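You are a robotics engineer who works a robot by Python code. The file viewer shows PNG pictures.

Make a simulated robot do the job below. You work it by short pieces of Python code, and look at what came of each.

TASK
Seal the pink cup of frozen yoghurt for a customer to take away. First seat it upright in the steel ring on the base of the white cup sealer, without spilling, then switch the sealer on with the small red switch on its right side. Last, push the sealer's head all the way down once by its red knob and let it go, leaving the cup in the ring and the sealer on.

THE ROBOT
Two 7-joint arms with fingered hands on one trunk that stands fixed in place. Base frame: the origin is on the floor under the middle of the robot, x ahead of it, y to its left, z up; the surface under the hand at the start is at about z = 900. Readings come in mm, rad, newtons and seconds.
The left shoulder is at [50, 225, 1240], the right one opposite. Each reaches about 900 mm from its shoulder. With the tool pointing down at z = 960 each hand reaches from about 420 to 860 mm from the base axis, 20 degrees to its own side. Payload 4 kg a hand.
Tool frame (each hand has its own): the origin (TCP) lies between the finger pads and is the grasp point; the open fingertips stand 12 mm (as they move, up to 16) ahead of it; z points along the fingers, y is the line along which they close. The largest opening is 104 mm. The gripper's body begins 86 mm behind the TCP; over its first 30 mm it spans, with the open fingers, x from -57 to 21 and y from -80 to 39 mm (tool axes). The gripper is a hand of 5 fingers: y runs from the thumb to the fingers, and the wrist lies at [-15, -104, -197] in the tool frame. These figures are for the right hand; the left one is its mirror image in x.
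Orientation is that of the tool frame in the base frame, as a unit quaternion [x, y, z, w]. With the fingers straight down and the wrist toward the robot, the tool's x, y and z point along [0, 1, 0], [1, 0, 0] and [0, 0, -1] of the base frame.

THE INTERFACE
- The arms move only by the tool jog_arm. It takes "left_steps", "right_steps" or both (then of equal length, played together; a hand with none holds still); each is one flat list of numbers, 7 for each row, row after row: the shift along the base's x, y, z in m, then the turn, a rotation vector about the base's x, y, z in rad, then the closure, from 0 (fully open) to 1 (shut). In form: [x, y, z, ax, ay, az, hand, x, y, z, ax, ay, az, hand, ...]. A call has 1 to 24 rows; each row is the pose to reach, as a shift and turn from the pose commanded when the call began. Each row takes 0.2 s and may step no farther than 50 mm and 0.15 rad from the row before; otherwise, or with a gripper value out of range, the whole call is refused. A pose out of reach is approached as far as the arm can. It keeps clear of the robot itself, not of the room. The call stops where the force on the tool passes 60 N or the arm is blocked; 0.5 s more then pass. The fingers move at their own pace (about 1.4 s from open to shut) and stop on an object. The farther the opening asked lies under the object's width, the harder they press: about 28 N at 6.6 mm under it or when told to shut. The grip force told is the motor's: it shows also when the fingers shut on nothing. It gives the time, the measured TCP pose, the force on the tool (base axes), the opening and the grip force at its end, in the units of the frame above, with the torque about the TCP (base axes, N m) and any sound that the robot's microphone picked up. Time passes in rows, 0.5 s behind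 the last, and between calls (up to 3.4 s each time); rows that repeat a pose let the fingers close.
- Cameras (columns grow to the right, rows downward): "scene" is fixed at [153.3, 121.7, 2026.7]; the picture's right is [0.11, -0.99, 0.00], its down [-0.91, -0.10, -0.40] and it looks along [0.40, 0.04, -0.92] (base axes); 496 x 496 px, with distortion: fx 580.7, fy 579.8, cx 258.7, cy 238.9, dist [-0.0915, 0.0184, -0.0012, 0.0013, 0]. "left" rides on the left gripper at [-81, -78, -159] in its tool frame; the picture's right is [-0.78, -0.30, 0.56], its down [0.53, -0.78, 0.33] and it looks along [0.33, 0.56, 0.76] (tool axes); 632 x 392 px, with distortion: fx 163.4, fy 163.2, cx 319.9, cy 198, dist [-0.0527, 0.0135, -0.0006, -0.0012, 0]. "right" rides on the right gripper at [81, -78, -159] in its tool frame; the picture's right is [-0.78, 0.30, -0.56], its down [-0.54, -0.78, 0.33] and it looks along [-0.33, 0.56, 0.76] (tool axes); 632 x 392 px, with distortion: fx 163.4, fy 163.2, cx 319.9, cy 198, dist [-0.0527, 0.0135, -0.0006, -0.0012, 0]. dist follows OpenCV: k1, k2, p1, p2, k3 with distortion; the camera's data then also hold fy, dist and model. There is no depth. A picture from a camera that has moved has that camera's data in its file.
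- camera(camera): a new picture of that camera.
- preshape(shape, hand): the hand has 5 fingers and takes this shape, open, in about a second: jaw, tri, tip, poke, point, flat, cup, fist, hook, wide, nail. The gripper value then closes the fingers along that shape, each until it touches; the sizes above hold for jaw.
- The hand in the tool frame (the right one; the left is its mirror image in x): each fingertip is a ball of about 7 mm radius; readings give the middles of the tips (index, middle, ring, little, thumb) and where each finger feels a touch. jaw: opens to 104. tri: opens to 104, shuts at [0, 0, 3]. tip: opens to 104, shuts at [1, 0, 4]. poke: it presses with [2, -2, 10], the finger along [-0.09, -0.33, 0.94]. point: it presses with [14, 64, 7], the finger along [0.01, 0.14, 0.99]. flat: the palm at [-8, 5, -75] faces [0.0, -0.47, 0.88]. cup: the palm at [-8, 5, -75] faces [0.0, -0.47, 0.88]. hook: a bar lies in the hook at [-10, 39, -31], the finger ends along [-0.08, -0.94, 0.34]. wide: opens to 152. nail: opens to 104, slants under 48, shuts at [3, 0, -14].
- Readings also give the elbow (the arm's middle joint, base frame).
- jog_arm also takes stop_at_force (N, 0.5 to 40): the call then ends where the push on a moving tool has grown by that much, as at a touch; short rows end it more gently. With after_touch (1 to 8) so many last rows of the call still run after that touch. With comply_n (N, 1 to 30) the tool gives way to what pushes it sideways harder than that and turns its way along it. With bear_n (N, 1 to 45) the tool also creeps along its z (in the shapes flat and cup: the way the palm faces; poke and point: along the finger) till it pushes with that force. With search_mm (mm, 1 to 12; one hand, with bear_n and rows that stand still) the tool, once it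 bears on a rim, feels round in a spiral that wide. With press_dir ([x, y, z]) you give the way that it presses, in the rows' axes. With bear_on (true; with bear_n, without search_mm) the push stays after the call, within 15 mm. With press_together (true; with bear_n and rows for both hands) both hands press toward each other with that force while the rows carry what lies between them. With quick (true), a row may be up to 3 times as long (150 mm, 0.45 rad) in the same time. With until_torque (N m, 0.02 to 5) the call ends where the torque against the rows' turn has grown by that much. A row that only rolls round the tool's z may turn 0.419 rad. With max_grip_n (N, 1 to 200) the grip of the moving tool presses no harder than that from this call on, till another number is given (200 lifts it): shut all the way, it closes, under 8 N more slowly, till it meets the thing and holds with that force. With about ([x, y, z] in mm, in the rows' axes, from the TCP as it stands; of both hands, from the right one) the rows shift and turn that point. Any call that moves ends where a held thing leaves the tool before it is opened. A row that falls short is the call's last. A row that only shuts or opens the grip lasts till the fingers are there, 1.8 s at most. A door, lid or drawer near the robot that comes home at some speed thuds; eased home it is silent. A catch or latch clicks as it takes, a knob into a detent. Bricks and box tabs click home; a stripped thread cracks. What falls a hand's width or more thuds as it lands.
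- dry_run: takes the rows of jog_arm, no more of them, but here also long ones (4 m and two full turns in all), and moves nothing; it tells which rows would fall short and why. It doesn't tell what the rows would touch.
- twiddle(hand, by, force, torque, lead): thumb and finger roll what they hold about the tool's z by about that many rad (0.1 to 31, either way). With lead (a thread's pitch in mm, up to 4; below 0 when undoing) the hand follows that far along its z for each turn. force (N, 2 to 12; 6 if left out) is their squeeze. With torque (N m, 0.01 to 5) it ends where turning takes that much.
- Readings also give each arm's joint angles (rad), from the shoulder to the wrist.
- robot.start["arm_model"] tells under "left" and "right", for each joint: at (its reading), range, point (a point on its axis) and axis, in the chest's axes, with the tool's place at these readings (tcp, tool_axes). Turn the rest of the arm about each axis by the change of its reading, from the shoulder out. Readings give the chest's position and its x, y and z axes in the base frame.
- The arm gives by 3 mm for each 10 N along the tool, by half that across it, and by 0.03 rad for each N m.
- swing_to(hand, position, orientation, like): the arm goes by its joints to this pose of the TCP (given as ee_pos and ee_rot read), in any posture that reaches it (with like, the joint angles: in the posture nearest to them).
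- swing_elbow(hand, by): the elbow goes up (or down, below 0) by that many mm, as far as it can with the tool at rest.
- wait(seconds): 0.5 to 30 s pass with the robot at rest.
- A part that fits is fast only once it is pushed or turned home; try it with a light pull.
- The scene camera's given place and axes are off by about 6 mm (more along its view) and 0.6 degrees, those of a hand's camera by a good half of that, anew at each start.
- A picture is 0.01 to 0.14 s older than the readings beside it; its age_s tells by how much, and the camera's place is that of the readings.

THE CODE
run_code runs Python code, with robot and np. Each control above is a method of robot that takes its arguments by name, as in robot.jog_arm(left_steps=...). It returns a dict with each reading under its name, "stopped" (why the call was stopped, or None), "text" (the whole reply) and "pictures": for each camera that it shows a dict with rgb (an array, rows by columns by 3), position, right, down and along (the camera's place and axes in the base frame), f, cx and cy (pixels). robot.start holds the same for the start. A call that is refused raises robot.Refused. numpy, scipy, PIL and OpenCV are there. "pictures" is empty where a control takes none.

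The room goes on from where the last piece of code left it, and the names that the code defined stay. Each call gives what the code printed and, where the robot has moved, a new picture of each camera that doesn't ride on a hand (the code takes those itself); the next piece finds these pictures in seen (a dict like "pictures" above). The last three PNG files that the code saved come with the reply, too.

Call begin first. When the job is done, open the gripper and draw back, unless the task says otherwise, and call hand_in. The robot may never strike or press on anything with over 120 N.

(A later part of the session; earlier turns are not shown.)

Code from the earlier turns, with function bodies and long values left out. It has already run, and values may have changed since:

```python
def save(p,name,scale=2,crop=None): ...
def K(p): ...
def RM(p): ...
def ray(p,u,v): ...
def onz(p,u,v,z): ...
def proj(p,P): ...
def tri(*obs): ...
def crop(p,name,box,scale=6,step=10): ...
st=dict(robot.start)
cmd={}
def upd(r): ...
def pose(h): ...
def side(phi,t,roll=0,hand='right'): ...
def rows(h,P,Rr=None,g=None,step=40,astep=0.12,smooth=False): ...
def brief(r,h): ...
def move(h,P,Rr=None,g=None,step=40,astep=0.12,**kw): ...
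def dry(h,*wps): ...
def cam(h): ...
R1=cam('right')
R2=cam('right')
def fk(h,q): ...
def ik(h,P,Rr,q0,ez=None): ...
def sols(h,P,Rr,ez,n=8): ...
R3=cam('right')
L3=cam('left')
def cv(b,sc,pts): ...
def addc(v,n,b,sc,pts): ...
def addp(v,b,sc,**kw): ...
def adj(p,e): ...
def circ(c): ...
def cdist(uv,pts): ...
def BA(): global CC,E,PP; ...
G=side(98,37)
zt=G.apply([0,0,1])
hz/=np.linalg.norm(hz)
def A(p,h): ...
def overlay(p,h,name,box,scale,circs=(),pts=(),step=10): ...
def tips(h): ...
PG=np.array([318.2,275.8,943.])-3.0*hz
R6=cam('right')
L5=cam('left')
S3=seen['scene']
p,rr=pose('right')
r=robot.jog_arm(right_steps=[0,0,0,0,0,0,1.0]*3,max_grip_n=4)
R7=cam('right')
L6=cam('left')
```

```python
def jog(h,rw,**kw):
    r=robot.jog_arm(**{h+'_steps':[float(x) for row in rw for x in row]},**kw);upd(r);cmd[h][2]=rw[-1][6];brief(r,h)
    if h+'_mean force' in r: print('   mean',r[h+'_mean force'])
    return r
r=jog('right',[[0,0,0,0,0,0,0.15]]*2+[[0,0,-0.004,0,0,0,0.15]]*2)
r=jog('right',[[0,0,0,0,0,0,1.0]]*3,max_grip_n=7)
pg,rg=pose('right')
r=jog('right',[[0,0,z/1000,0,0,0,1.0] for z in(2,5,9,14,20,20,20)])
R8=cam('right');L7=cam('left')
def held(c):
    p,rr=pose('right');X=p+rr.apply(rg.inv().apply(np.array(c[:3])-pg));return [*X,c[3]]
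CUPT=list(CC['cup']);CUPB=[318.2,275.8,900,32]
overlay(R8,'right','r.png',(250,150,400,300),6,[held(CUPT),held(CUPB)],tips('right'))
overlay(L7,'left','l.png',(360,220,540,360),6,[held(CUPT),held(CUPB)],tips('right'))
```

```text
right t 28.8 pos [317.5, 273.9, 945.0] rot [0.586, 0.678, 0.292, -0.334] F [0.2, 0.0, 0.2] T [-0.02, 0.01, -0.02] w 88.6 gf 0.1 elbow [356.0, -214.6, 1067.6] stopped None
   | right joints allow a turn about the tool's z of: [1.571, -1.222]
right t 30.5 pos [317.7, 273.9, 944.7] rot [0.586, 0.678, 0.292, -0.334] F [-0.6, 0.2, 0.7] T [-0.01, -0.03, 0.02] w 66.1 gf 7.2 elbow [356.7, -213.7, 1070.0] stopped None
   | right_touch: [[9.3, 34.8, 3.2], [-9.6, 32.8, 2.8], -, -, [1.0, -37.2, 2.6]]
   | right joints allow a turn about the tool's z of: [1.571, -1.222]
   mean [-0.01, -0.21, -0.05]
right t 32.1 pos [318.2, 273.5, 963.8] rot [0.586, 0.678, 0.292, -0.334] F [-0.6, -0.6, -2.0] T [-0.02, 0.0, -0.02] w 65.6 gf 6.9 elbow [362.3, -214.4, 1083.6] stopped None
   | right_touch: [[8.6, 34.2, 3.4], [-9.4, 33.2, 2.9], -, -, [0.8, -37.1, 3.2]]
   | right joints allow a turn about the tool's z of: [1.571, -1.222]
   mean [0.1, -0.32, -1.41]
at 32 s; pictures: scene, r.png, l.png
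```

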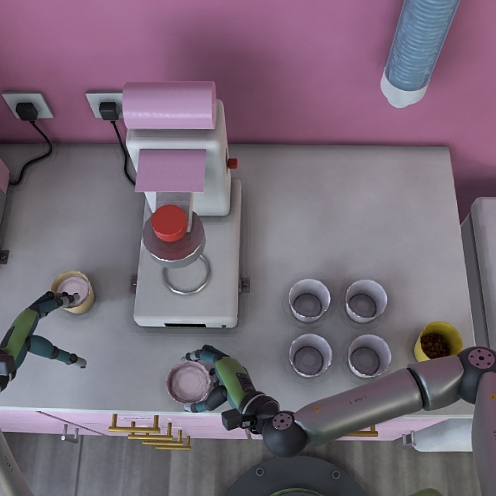

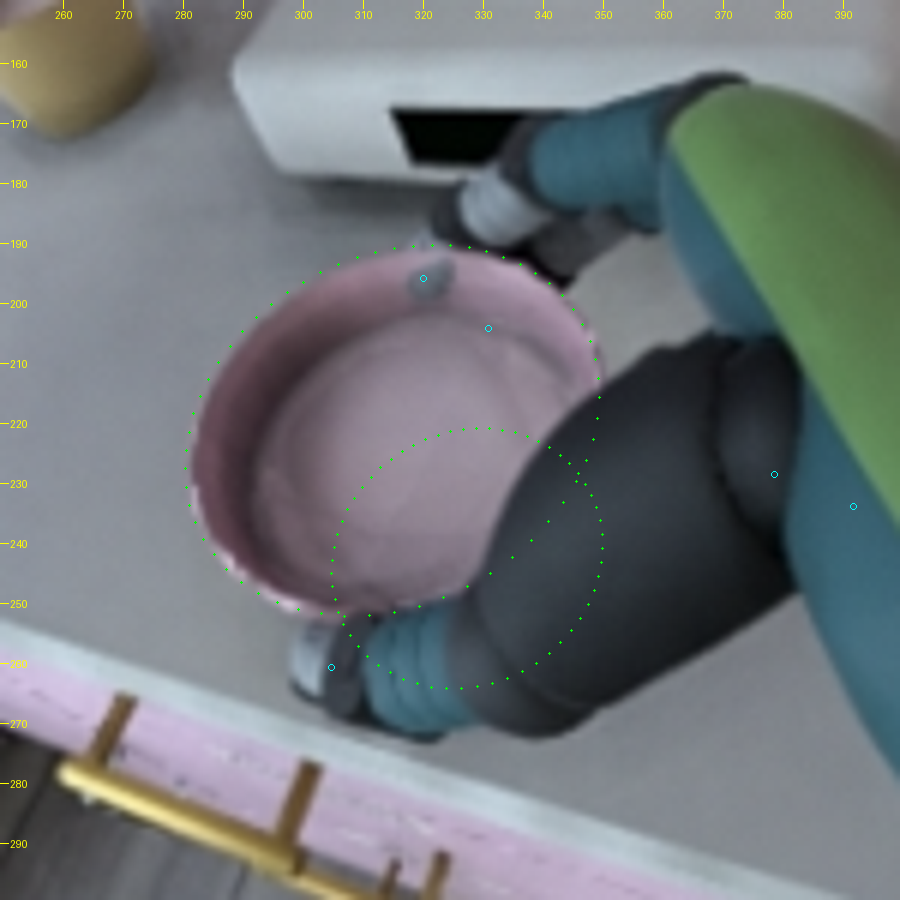

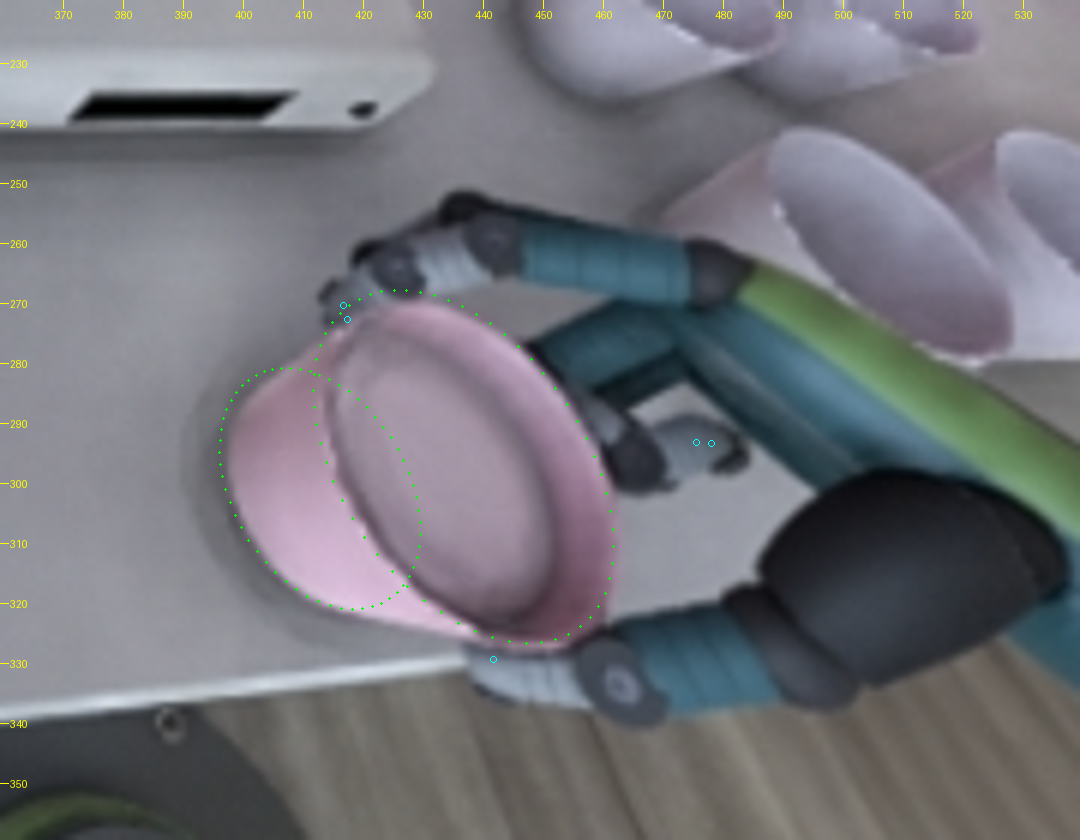

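```python
def smooth(h,P,Rr=None,n=12,hold=0,**kw):
    p0,r0=pose(h)
    d=(np.array(P,float)-p0)/1000; rv=np.zeros(3) if Rr is None else (Rr*r0.inv()).as_rotvec()
    ss=[(1-np.cos(np.pi*i/n))/2 for i in range(1,n+1)]+[1]*hold
    return jog(h,[list(d*s)+list(rv*s)+[cmd[h][2]] for s in ss],**kw)
r=smooth('right',[325,274,1026],None,8)
r=smooth('right',[430,293,1026],None,12)
r=move('left',[420,475,1060],side(-70,45,hand='left'))
R9=cam('right');L8=cam('left')
overlay(R9,'right','r.png',(230,60,420,300),4,[held(CUPT),held(CUPB),CC['ring']])
overlay(L8,'left','l.png',(330,120,580,330),4,[held(CUPT),held(CUPB),CC['ring']])
```

```text
right t 34.1 pos [324.9, 274.0, 1027.7] rot [0.586, 0.678, 0.292, -0.334] F [-0.5, -0.7, -1.6] T [0.01, -0.01, -0.01] w 65.5 gf 6.7 elbow [375.2, -208.7, 1119.2] stopped None
   | right_touch: [[9.4, 33.6, 2.8], [-9.0, 32.9, 3.4], -, -, [0.7, -37.5, 2.6]]
   | right joints allow a turn about the tool's z of: [1.396, -6.283]
right t 37.0 pos [431.2, 292.4, 1026.7] rot [0.586, 0.678, 0.292, -0.334] F [0.4, 0.8, -2.9] T [-0.04, -0.03, -0.04] w 65.5 gf 7.5 elbow [385.0, -211.2, 1142.2] stopped None
   | right_touch: [[8.9, 33.9, 2.5], [-9.7, 33.7, 2.8], -, -, [1.5, -37.2, 3.2]]
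   | right joints allow a turn about the tool's z of: [1.92, -6.283]
left t 37.9 pos [420.5, 473.3, 1060.7] rot [0.531, 0.756, -0.219, 0.315] F [0.0, -0.2, 0.8] T [0.0, -0.05, -0.04] w 104.0 gf 0.1 elbow [23.1, 475.9, 999.8] stopped None
   | left joints allow a turn about the tool's z of: [0.175, -6.283]
at 38 s; pictures: scene, r.png, l.png
```

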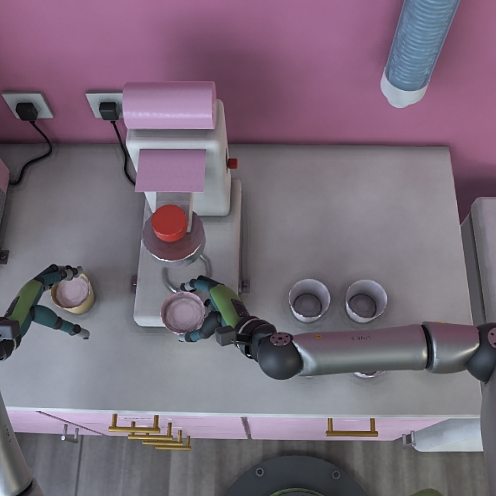

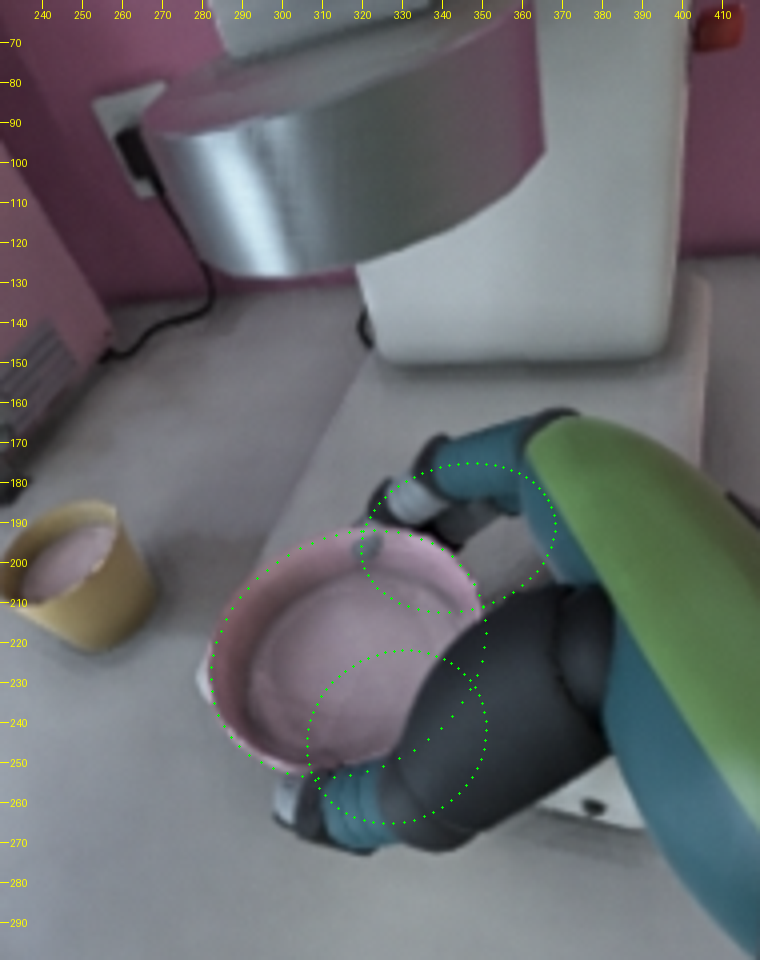

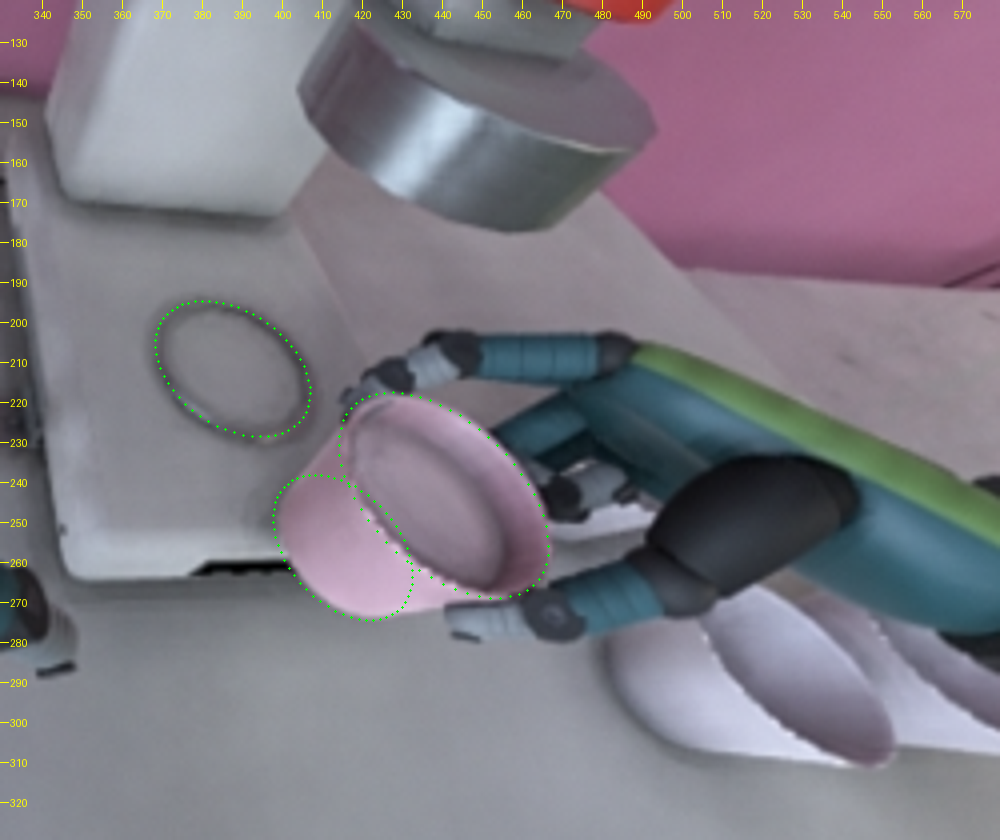

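```python
r=smooth('right',[532.7,312.2,1023],None,12,stop_at_force=5)
print(np.round(held(CUPB),1))
R10=cam('right');L9=cam('left')
overlay(R10,'right','r.png',(230,60,420,300),4,[held(CUPT),held(CUPB),CC['ring']])
overlay(L9,'left','l.png',(340,130,520,270),6,[held(CUPT),held(CUPB),CC['ring']])
overlay(cam('scene'),'s','a.png',(125,200,275,335),6,[held(CUPT),CC['ring']])
```

```text
right t 42.6 pos [533.0, 313.5, 1024.7] rot [0.586, 0.678, 0.292, -0.334] F [-1.0, -1.4, -1.1] T [-0.01, -0.03, -0.03] w 65.5 gf 7.3 elbow [387.5, -186.0, 1156.4] stopped None
   | right_touch: [[8.8, 35.4, 2.7], [-8.4, 34.0, 3.1], -, -, [0.6, -36.8, 3.2]]
   | right joints allow a turn about the tool's z of: [1.396, -1.92]
[533.5 315.4 980.   32. ]
at 43 s; pictures: scene, r.png, l.png, a.png
```

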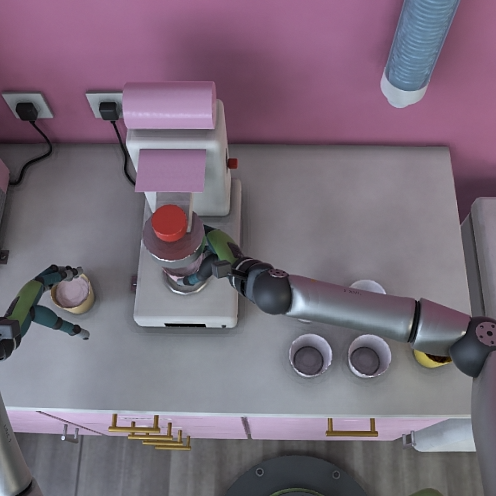

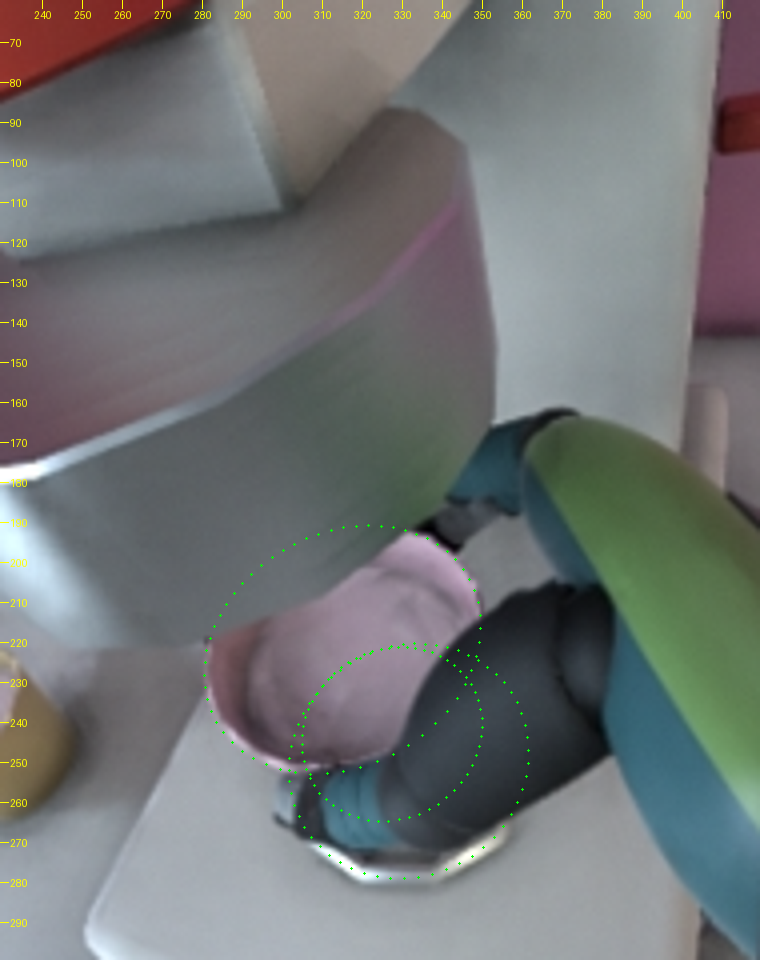

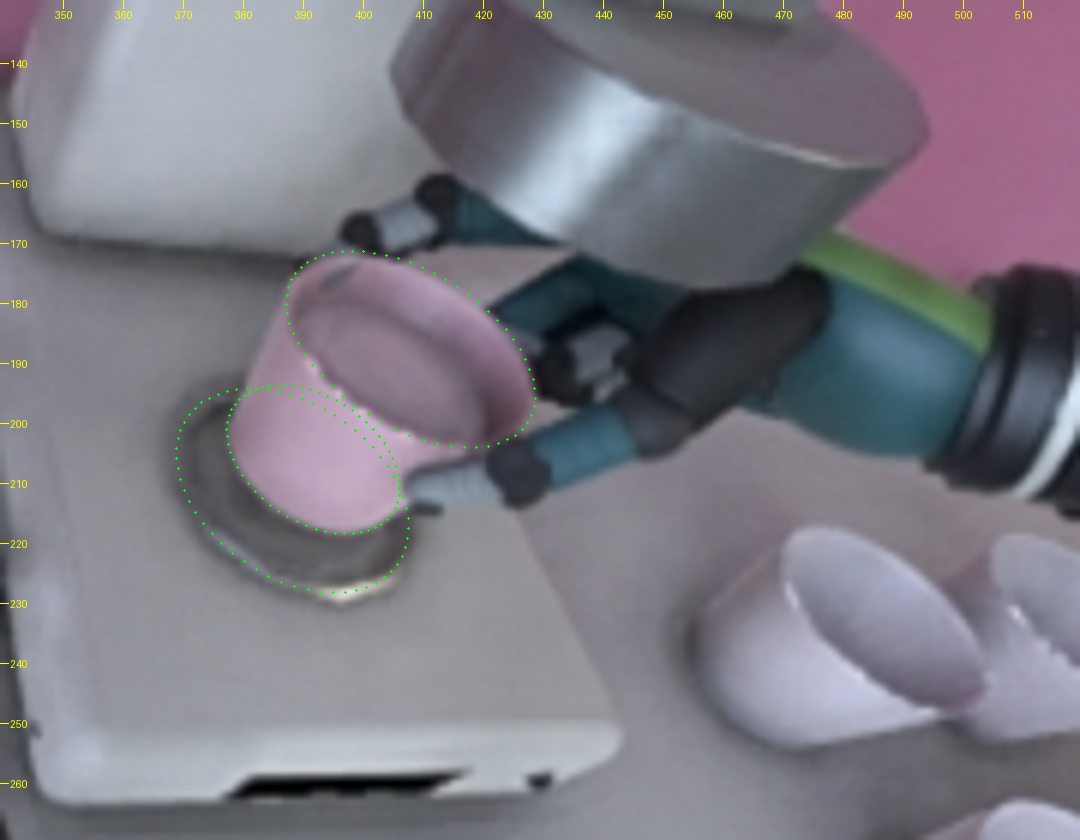

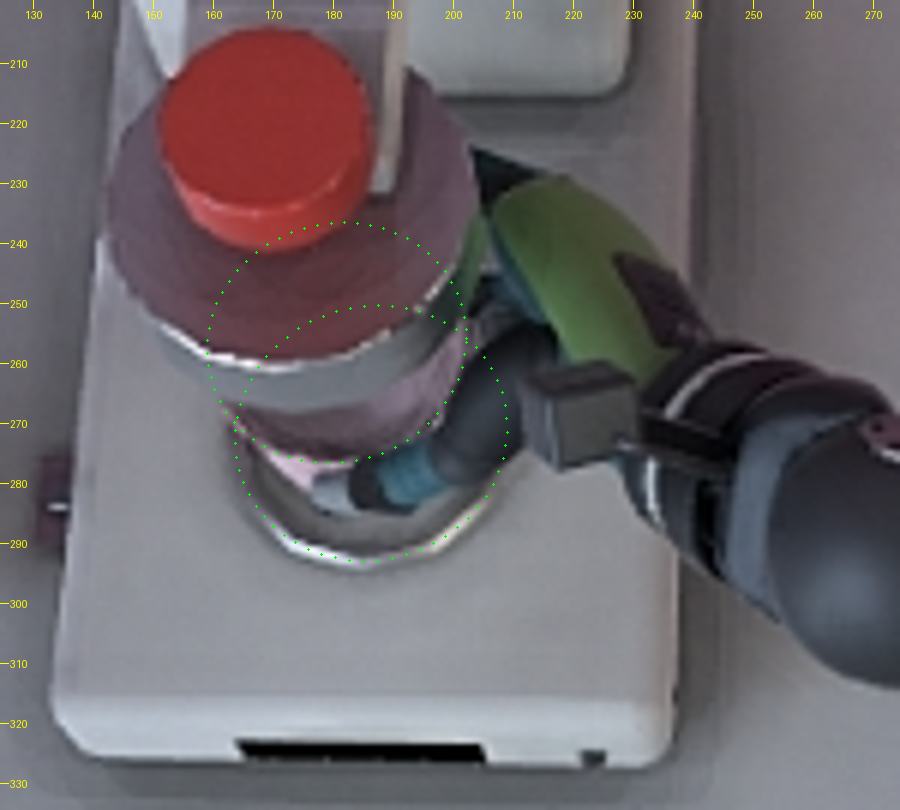

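```python
r=jog('right',[[0,-0.001,-z/1000,0,0,0,1.0] for z in(4,8,11,13)],stop_at_force=3)
r=jog('right',[[0,0,-z/1000,0,0,0,1.0] for z in np.arange(1,17,1.0)],stop_at_force=2)
r=robot.wait(seconds=0.6);upd(r);brief(r,'right');print(r.get('right_mean force'))
print(np.round(held(CUPB),1))
L9=cam('left')
overlay(L9,'left','l.png',(340,130,520,270),6,[held(CUPT),held(CUPB),CC['ring']])
```

```text
right t 43.8 pos [533.2, 312.1, 1010.9] rot [0.586, 0.678, 0.292, -0.334] F [0.5, -0.6, -1.9] T [0.01, 0.01, 0.02] w 65.5 gf 7.3 elbow [387.9, -189.7, 1145.5] stopped None
   | right_touch: [[9.4, 34.9, 2.4], [-9.2, 33.0, 2.8], -, -, [0.4, -37.3, 3.1]]
   | right joints allow a turn about the tool's z of: [1.396, -1.745]
right t 46.2 pos [535.9, 311.3, 1005.0] rot [0.586, 0.678, 0.292, -0.334] F [-0.6, -0.4, -1.3] T [-0.02, -0.01, -0.03] w 65.5 gf 7.1 elbow [385.4, -190.1, 1144.1] stopped stopped in row 9 (right hand): the force on the tool changed by as much as was asked; the commanded pose now lies on the row's line, as far along as the tool got
   | right_touch: [[9.3, 35.8, 2.4], [-9.1, 32.9, 3.3], -, -, [0.9, -37.4, 3.6]]
   | right joints allow a turn about the tool's z of: [1.396, -1.745]
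   | stopped in row 9 (right hand): the force on the tool changed by as much as was asked; the commanded pose now lies on the row's line, as far along as the tool got
right t 46.8 pos [535.9, 311.4, 1005.1] rot [0.586, 0.678, 0.292, -0.334] F [-0.6, 0.7, -1.4] T [-0.03, 0.0, 0.01] w 65.5 gf 6.7 elbow [385.4, -190.1, 1144.1] stopped None
   | right_touch: [[9.4, 34.6, 2.5], [-9.2, 33.8, 2.3], -, -, [0.3, -37.0, 3.1]]
[0.07, 0.33, -1.01]
[536.4 313.3 960.4  32. ]
at 47 s; pictures: scene, l.png
```

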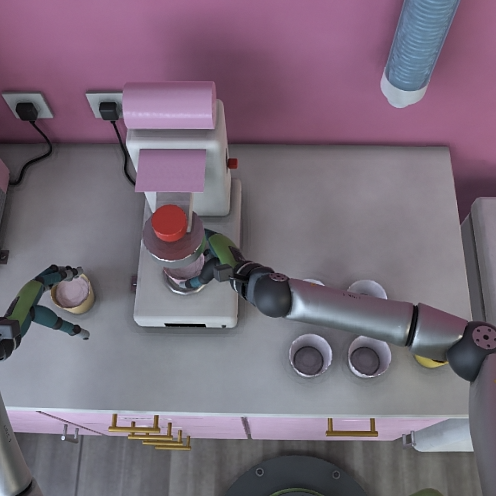

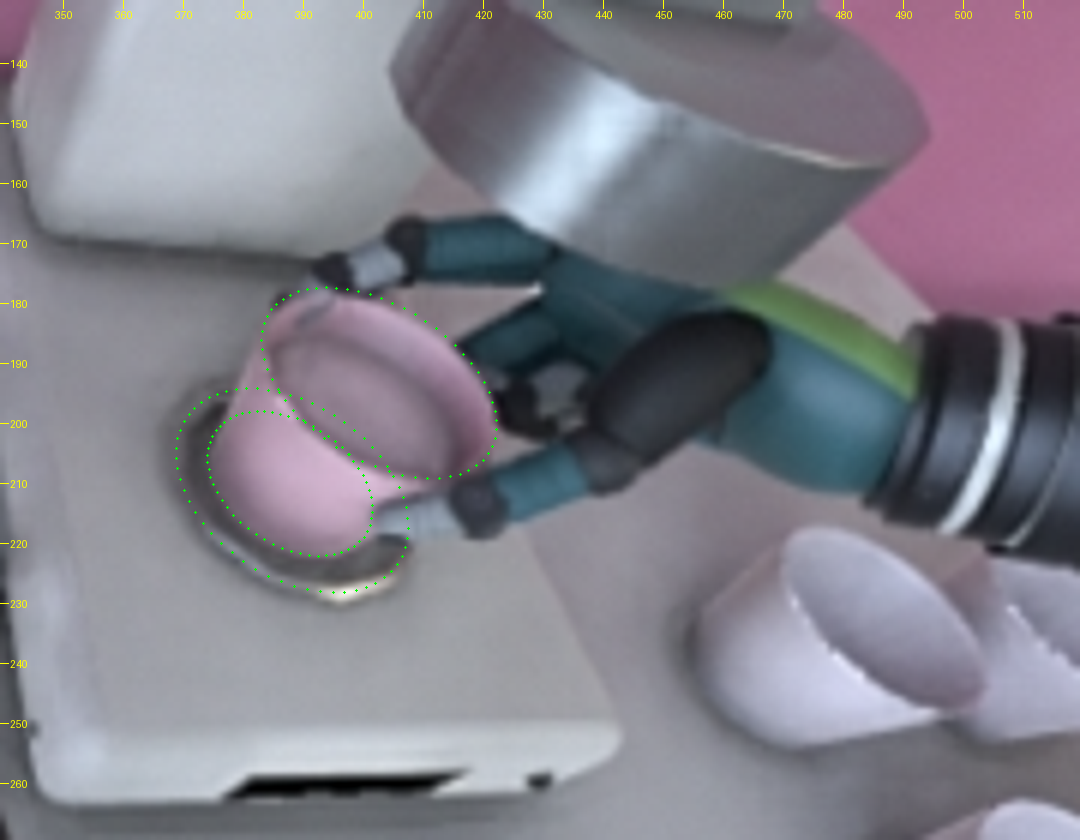

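```python
r=jog('right',[[0,0,0.002,0,0,0,1],[-0.0025,0.0007,0.002,0,0,0,1],[-0.0025,0.0007,0.002,0,0,0,1]])
print(np.round(held(CUPB),1))
r=jog('right',[[0,0,-z/1000,0,0,0,1.0] for z in np.arange(0.7,7,0.7)],stop_at_force=2.5)
r=robot.wait(seconds=0.6);upd(r);brief(r,'right');print(r.get('right_mean force'))
print(np.round(held(CUPB),1))
```

```text
right t 47.7 pos [530.9, 311.8, 1007.3] rot [0.586, 0.678, 0.292, -0.334] F [0.0, -0.4, -1.8] T [-0.02, 0.0, 0.01] w 65.5 gf 6.8 elbow [385.4, -188.9, 1144.4] stopped None
   | right_touch: [[8.8, 34.6, 3.5], [-8.4, 33.6, 3.5], -, -, [0.3, -36.0, 3.1]]
   | right joints allow a turn about the tool's z of: [1.396, -1.92]
[531.4 313.7 962.6  32. ]
right t 49.8 pos [531.6, 312.4, 1004.0] rot [0.585, 0.679, 0.292, -0.334] F [-0.2, 0.0, 0.8] T [0.0, -0.03, -0.02] w 65.4 gf 7.1 elbow [384.7, -189.5, 1140.7] stopped stopped in row 8 (right hand): the force on the tool changed by as much as was asked; the commanded pose now lies on the row's line, as far along as the tool got
   | right_touch: [[8.3, 34.8, 3.4], [-8.9, 33.3, 3.3], -, -, [1.2, -36.8, 2.4]]
   | right joints allow a turn about the tool's z of: [1.396, -1.745]
   | stopped in row 8 (right hand): the force on the tool changed by as much as was asked; the commanded pose now lies on the row's line, as far along as the tool got
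right t 50.4 pos [531.6, 312.4, 1004.1] rot [0.585, 0.679, 0.292, -0.334] F [0.4, -0.3, -0.8] T [0.0, -0.06, -0.02] w 65.4 gf 6.8 elbow [384.7, -189.5, 1140.7] stopped None
   | right_touch: [[9.2, 34.8, 2.9], [-8.6, 33.3, 2.8], -, -, [1.5, -36.8, 3.5]]
[-0.23, -0.05, 0.25]
[532.2 314.3 959.4  32. ]
at 50 s; pictures: scene
```

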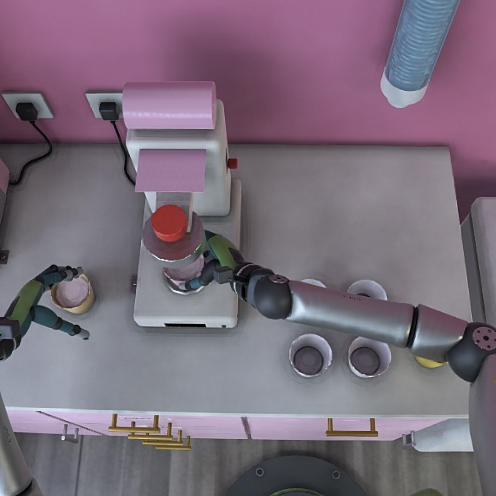

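```python
r=jog('right',[[0,0,0,0,0,0,g] for g in(0.3,0.2,0.08,0.08)])
d=(-hz*1.0+np.array([0,0,0.35]))/1000
r=jog('right',[list(d*s)+[0,0,0,0.08] for s in(4,10,20,35,55,80,100,110)],stop_at_force=5)
R11=cam('right');L10=cam('left')
CT=[532.8,314.1,1020.4,39.8];CB=[532.8,314.1,960,32]
overlay(R11,'right','r.png',(200,20,420,280),4,[CT,CB,CC['ring']])
overlay(L10,'left','l.png',(340,130,520,270),6,[CT,CB,CC['ring']])
overlay(cam('scene'),'s','a.png',(125,200,275,335),6,[CT,CC['ring']])
```

```text
right t 52.5 pos [531.6, 312.4, 1004.0] rot [0.586, 0.678, 0.292, -0.334] F [0.0, -0.6, -0.3] T [-0.04, 0.03, 0.01] w 95.4 gf 0.1 elbow [384.7, -189.5, 1140.7] stopped None
   | right joints allow a turn about the tool's z of: [1.396, -1.745]
   mean [0.03, 0.12, 0.17]
right t 57.7 pos [544.9, 202.7, 1043.5] rot [0.586, 0.678, 0.292, -0.334] F [0.1, 0.3, -0.1] T [0.02, -0.01, 0.01] w 95.4 gf 0.2 elbow [385.4, -296.8, 1173.7] stopped None
   | right joints allow a turn about the tool's z of: [2.618, -2.618]
at 58 s; pictures: scene, r.png, l.png, a.png
```

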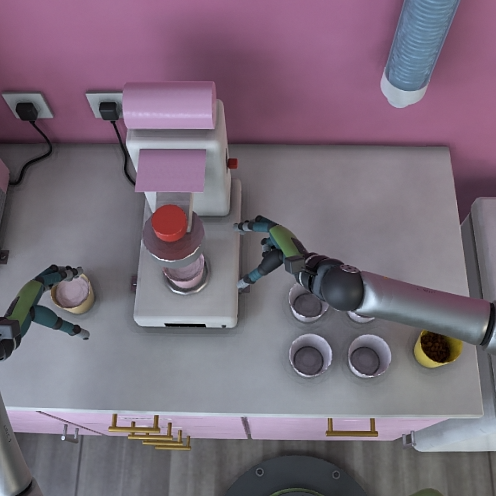

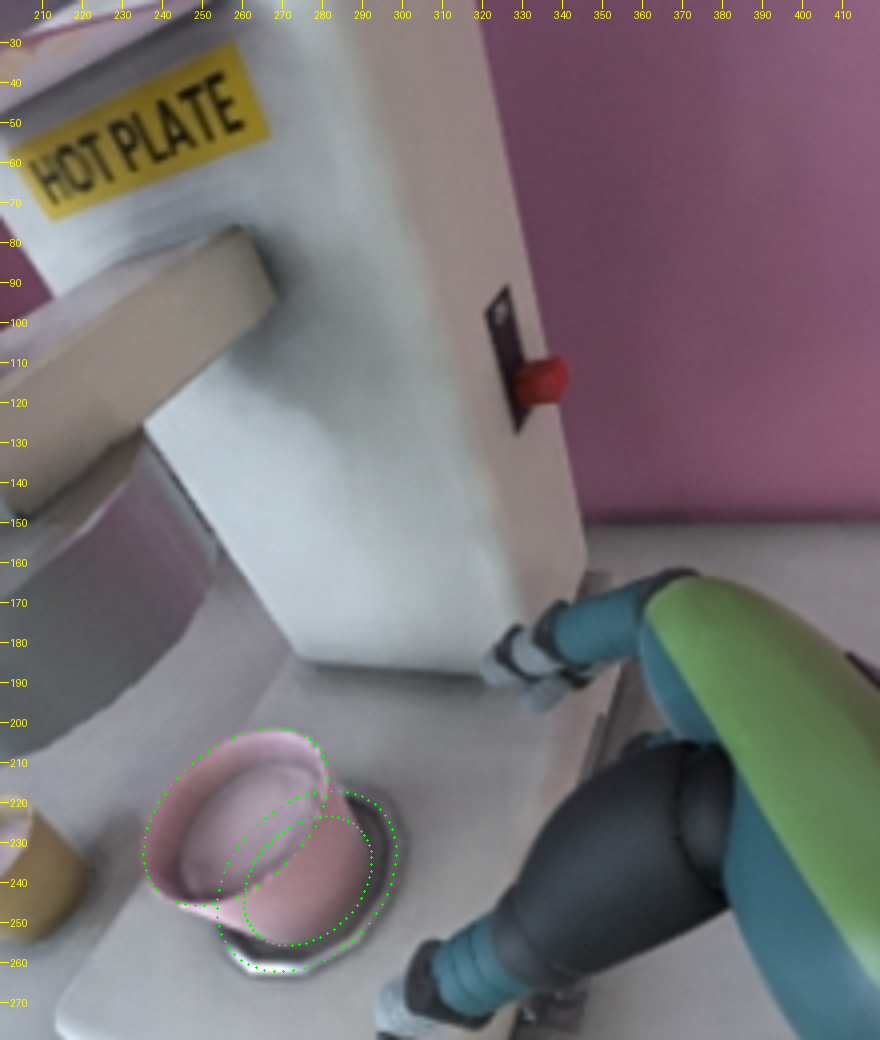

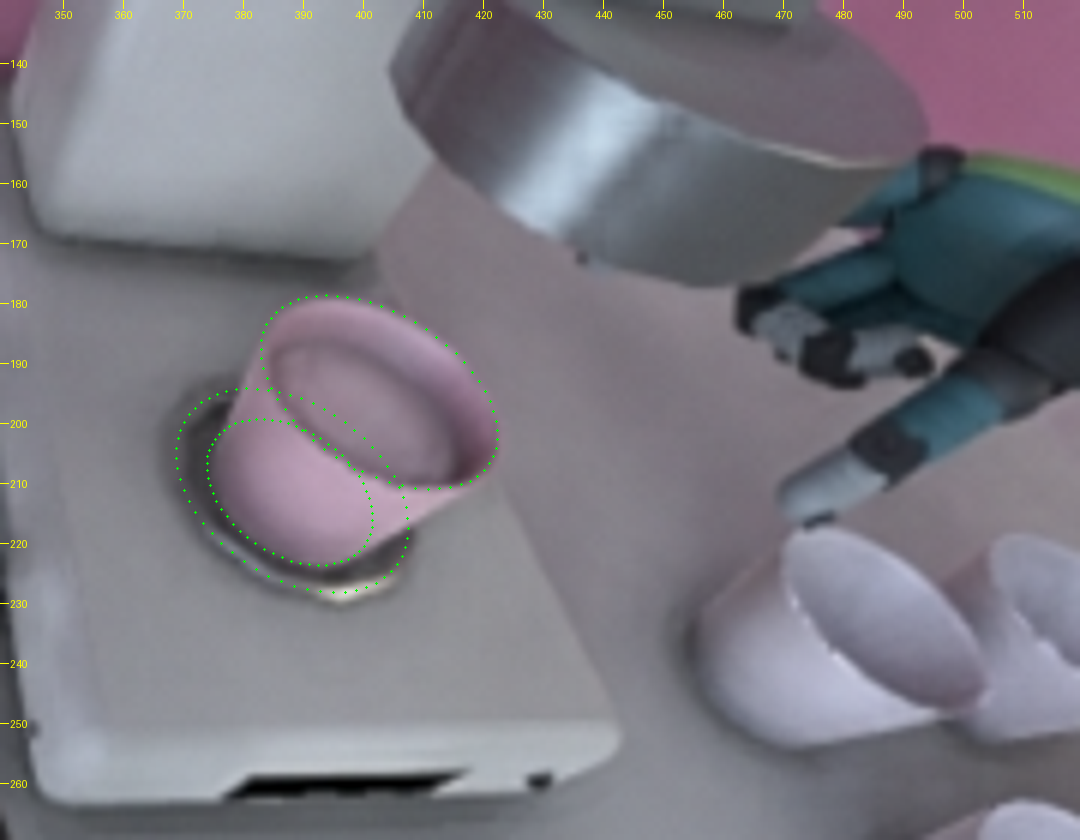

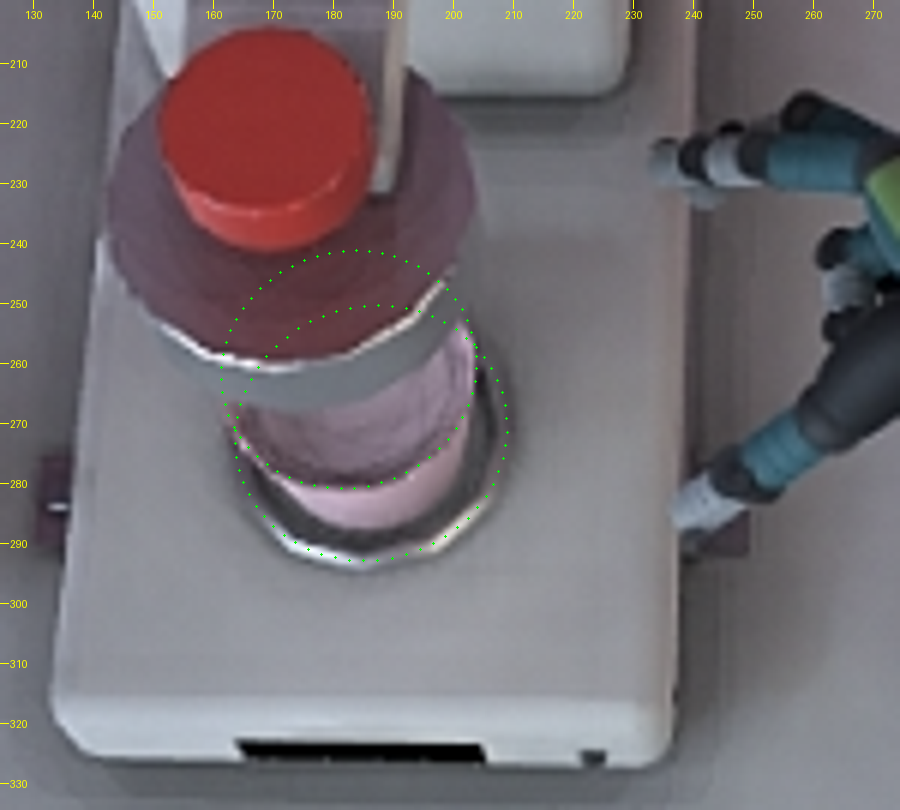

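```python
print('dispenser',tri((A(R3,'r'),435,134),(A(L3,'l'),560,128),(A(R2,'r'),466,33),(A(R1,'r'),455,67)))
r=move('right',[580,140,1090],G)
r=robot.preshape(shape='poke',hand='right');upd(r);brief(r,'right');print(st['right_fingertips']);cmd['right'][2]=0.0
GS=side(85,15)
dry('right',([700,170,1085],GS),([711,232,1075],GS),([711,232,1115],GS))
for phi in (70,85,100):
    q,e,a,pts=ik('right',np.array([711,232,1075.]),side(phi,15),np.array(st['right_joint angles']),1170);print(phi,q.round(2),round(e,1),pts[3].round(),pts[5].round())
```

```text
dispenser (array([ 844.8,  -58. , 1149.1]), [2.1, 3.8, 4.5, 1.2])
right t 58.8 pos [581.6, 141.1, 1089.4] rot [0.588, 0.676, 0.29, -0.336] F [0.1, 0.8, 0.0] T [0.0, 0.01, 0.02] w 95.4 gf 0.1 elbow [380.4, -343.8, 1227.4] stopped None
   | right joints allow a turn about the tool's z of: [2.443, -2.443]
right t 60.4 pos [581.4, 141.3, 1089.2] rot [0.588, 0.676, 0.29, -0.336] F [0.5, 0.3, 0.5] T [-0.01, -0.06, 0.02] w 0.1 gf 0.1 elbow [380.4, -343.8, 1227.4] stopped None
[[2.2, 6.1, 4.8], [-9.2, -3.2, -45.4], [-24.4, -6.5, -50.6], [-39.5, -8.7, -54.9], [11.1, 0.3, -37.0]]
every row is in reach
right fingertips at the last pose, as now bent (base frame): [[718.0, 236.0, 1116.0], [703.0, 186.0, 1118.0], [699.0, 178.0, 1104.0], [697.0, 169.0, 1092.0], [708.0, 199.0, 1136.0]]
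70 [ 1.37 -0.01 -1.67  1.11 -0.01 -0.57  2.97] 0.0 [ 393. -202. 1170.] [ 546.   85. 1112.]
85 [ 1.37  0.02 -1.64  0.98  0.13 -0.16  2.76] 0.0 [ 393. -212. 1170.] [ 590.   47. 1112.]
100 [ 1.37 -0.06 -1.59  0.68  2.86 -0.33 -0.06] 0.0 [ 391. -185. 1169.] [ 642.   22. 1112.]
at 60 s; pictures: scene
```

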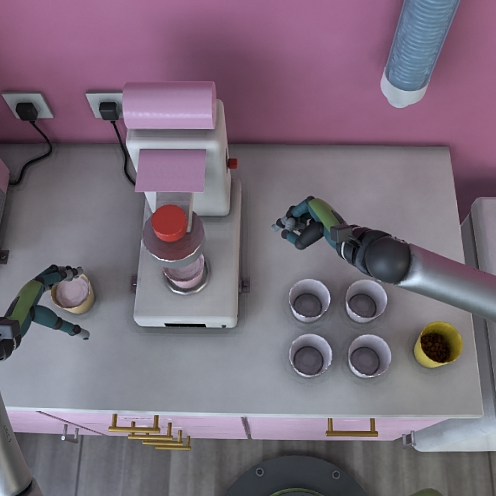

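```python
GS=side(74,16)
r=move('right',[660,170,1065],GS,step=25,astep=0.08);print(st['right_joint angles'])
R12=cam('right')
r=move('right',[715,185,1055],GS,step=20);print(st['right_joint angles'])
R13=cam('right')
overlay(R12,'right','a.png',(250,110,400,260),7,[],[PP['sw'],tips('right')[0]])
overlay(R13,'right','b.png',(230,110,380,260),7,[],[PP['sw'],tips('right')[0]])
```

```text
right t 62.3 pos [660.4, 169.5, 1066.7] rot [0.637, 0.481, 0.481, -0.363] F [-0.2, -0.1, -0.2] T [-0.02, -0.01, -0.01] w 0.1 gf 0.1 elbow [348.2, -276.0, 1068.2] stopped None
   | right joints allow a turn about the tool's z of: [2.618, -2.269]
[1.021, 0.199, -1.206, 1.466, 0.079, -0.614, 2.342]
right t 63.3 pos [715.6, 185.2, 1055.9] rot [0.638, 0.48, 0.483, -0.361] F [-0.3, 0.0, 0.4] T [-0.02, 0.02, -0.01] w 0.1 gf 0.2 elbow [361.1, -236.0, 1082.9] stopped None
   | right joints allow a turn about the tool's z of: [1.745, -1.396]
[1.086, 0.087, -1.216, 1.175, 0.124, -0.456, 2.311]
at 63 s; pictures: scene, a.png, b.png
```

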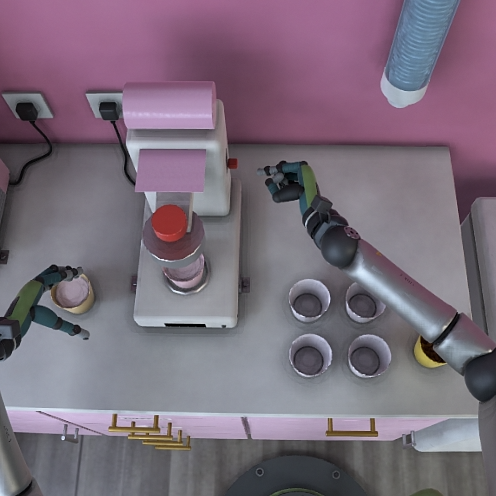

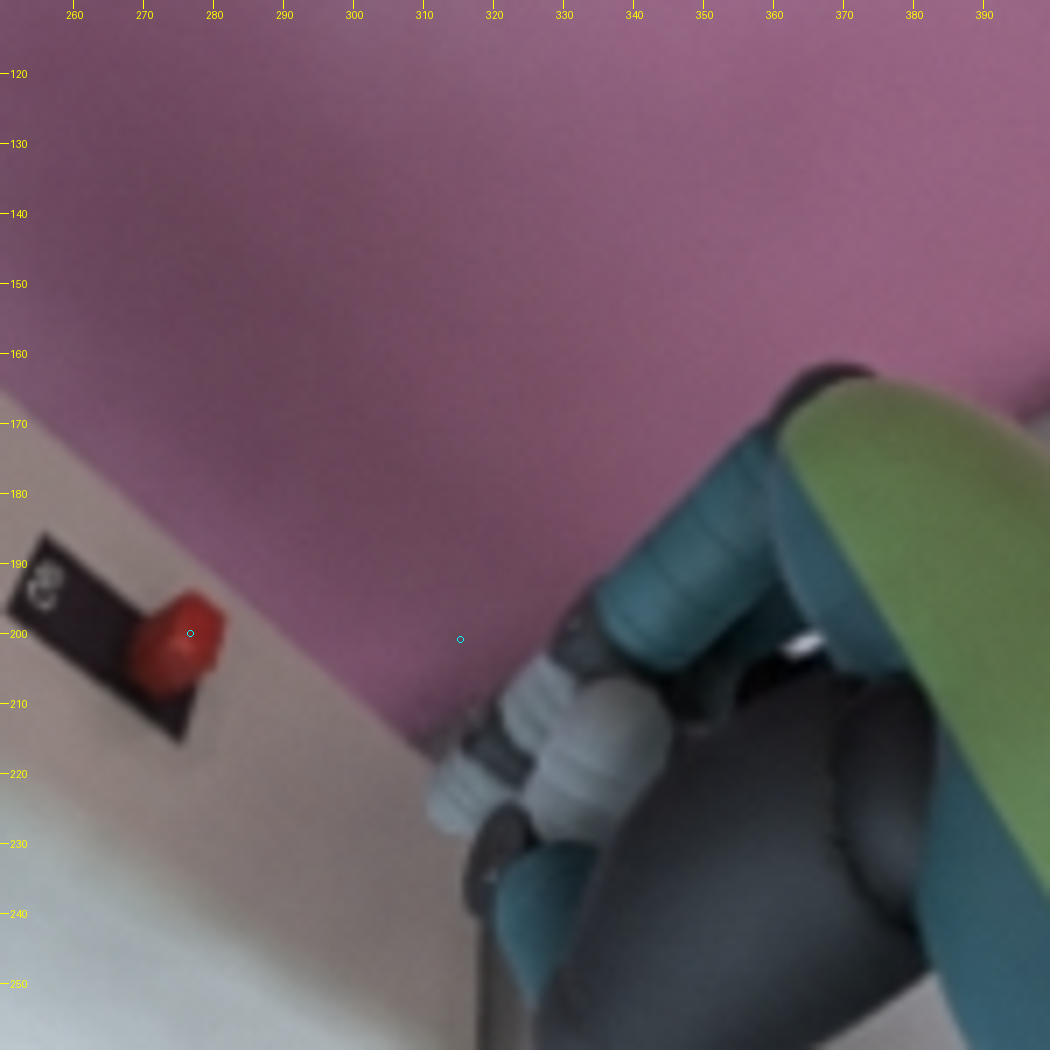

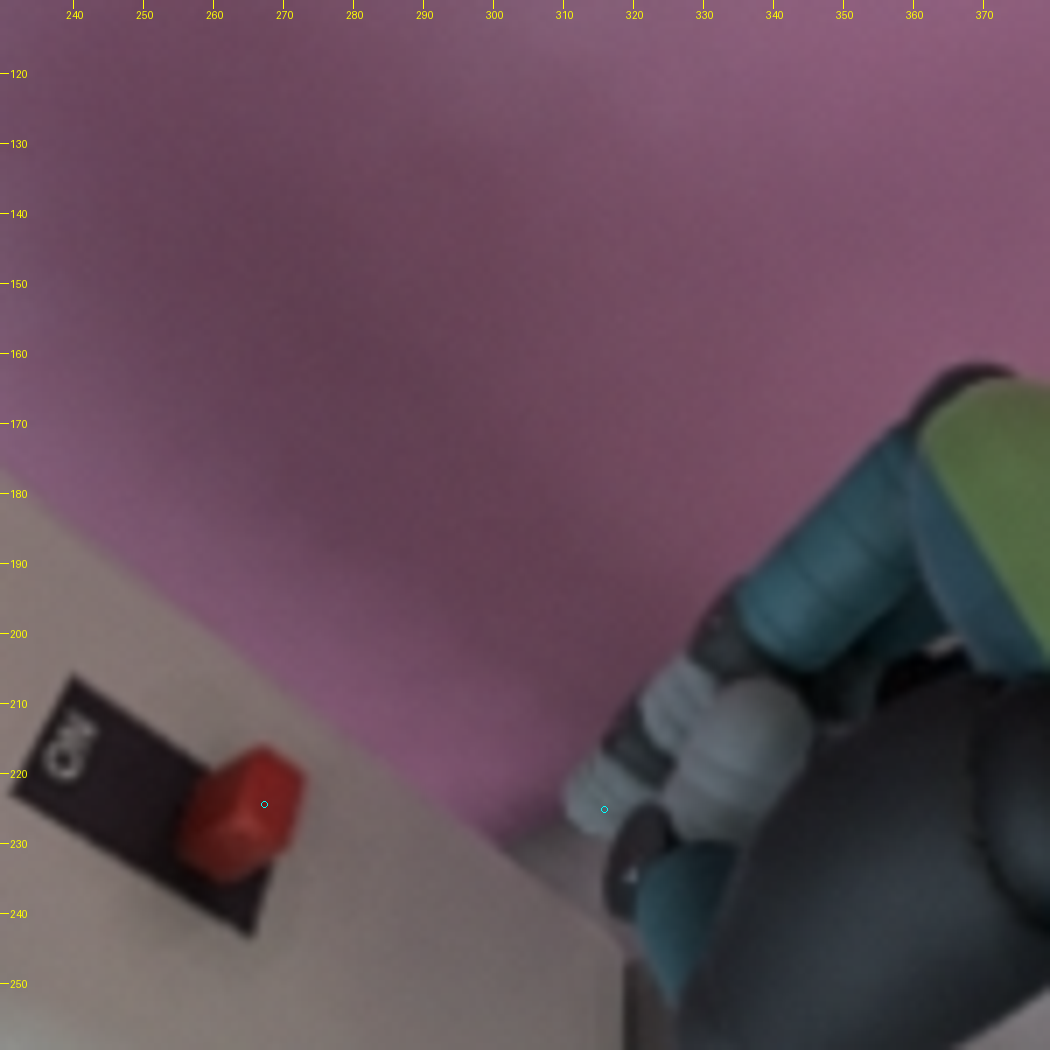

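```python
a11,a12,a13=A(R11,'r'),A(R12,'r'),A(R13,'r')
def c11(x,y): return cv((200,20),4,(x,y))[0]
def c12(x,y): return cv((250,110),7,(x,y))[0]
def c13(x,y): return cv((230,110),7,(x,y))[0]
print('TB',tri((a11,*c11(508,284)),(a12,*c12(45,530)),(a13,*c13(73,672))))
print('TF',tri((a11,*c11(484,313)),(a12,*c12(3,608)),(a13,*c13(8,795))))
print('BF',tri((a11,*c11(517,436)),(a12,*c12(183,745)),(a13,*c13(254,939))))
print('end centre',tri((a11,*c11(560,378)),(a12,*c12(199,635)),(a13,*c13(270,802))))
print('end top front',tri((a11,*c11(552,362)),(a12,*c12(173,628)),(a13,*c13(237,800))))
print('end top back',tri((a11,*c11(562,355)),(a12,*c12(192,589)),(a13,*c13(262,744))))
print('end bot back',tri((a12,*c12(227,615)),(a13,*c13(306,775))))
print('end bot front',tri((a11,*c11(557,402)),(a12,*c12(212,668)),(a13,*c13(285,850))))
print(tips('right').round(1))
```

```text
TB (array([ 724.7,  251.1, 1124.6]), [0.2, 0.7, 0.5])
TF (array([ 697.9,  248.3, 1125.1]), [0.3, 0.8, 0.5])
BF (array([ 698.,  248., 1077.]), [0.7, 0.6, 0.2])
end centre (array([ 710. ,  230.4, 1093.1]), [1.1, 1.2, 0.1])
end top front (array([ 707. ,  230.7, 1099.6]), [2.3, 1.5, 0.8])
end top back (array([ 721.3,  233. , 1097. ]), [1.0, 0.9, 0.3])
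end bot back (array([ 718.3,  229.2, 1088.5]), [0.5, 0.5])
end bot front (array([ 704.6,  230.8, 1087.1]), [0.6, 0.7, 0.2])
[[ 716.4  188.9 1056.6]
 [ 699.9  140.4 1060. ]
 [ 691.8  130.  1046.3]
 [ 688.1  120.6 1037.1]
 [ 702.1  150.  1072.9]]
at 63 s; pictures: none, as the robot has not moved
```

```python
def tcp_for(tip,Rr): return np.array(tip,float)-Rr.apply([2.2,6.1,4.8])
r=move('right',tcp_for([713,220,1069],GS),GS,step=10,stop_at_force=4)
r=move('right',tcp_for([711.5,237,1071],GS),GS,step=4,stop_at_force=3)
print(tips('right')[0].round(1))
R14=cam('right')
overlay(R14,'right','a.png',(250,160,370,280),8,[],[PP['sw'],tips('right')[0]])
overlay(cam('scene'),'s','b.png',(205,135,285,205),10,[],[PP['sw'],tips('right')[0]])
```

```text
right t 65.1 pos [705.8, 217.0, 1066.8] rot [0.639, 0.48, 0.48, -0.363] F [-0.2, -0.3, -0.1] T [-0.04, 0.04, -0.01] w 0.1 gf 0.1 elbow [366.1, -212.6, 1089.0] stopped None
   | right joints allow a turn about the tool's z of: [1.745, -1.396]
right t 66.6 pos [703.7, 233.0, 1069.1] rot [0.639, 0.48, 0.48, -0.363] F [0.1, 0.5, -0.8] T [0.01, 0.04, 0.05] w 0.1 gf 0.0 elbow [366.6, -200.9, 1091.0] stopped None
   | right joints allow a turn about the tool's z of: [1.571, -1.396]
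[ 704.4  236.7 1069.8]
at 67 s; pictures: scene, a.png, b.png
```

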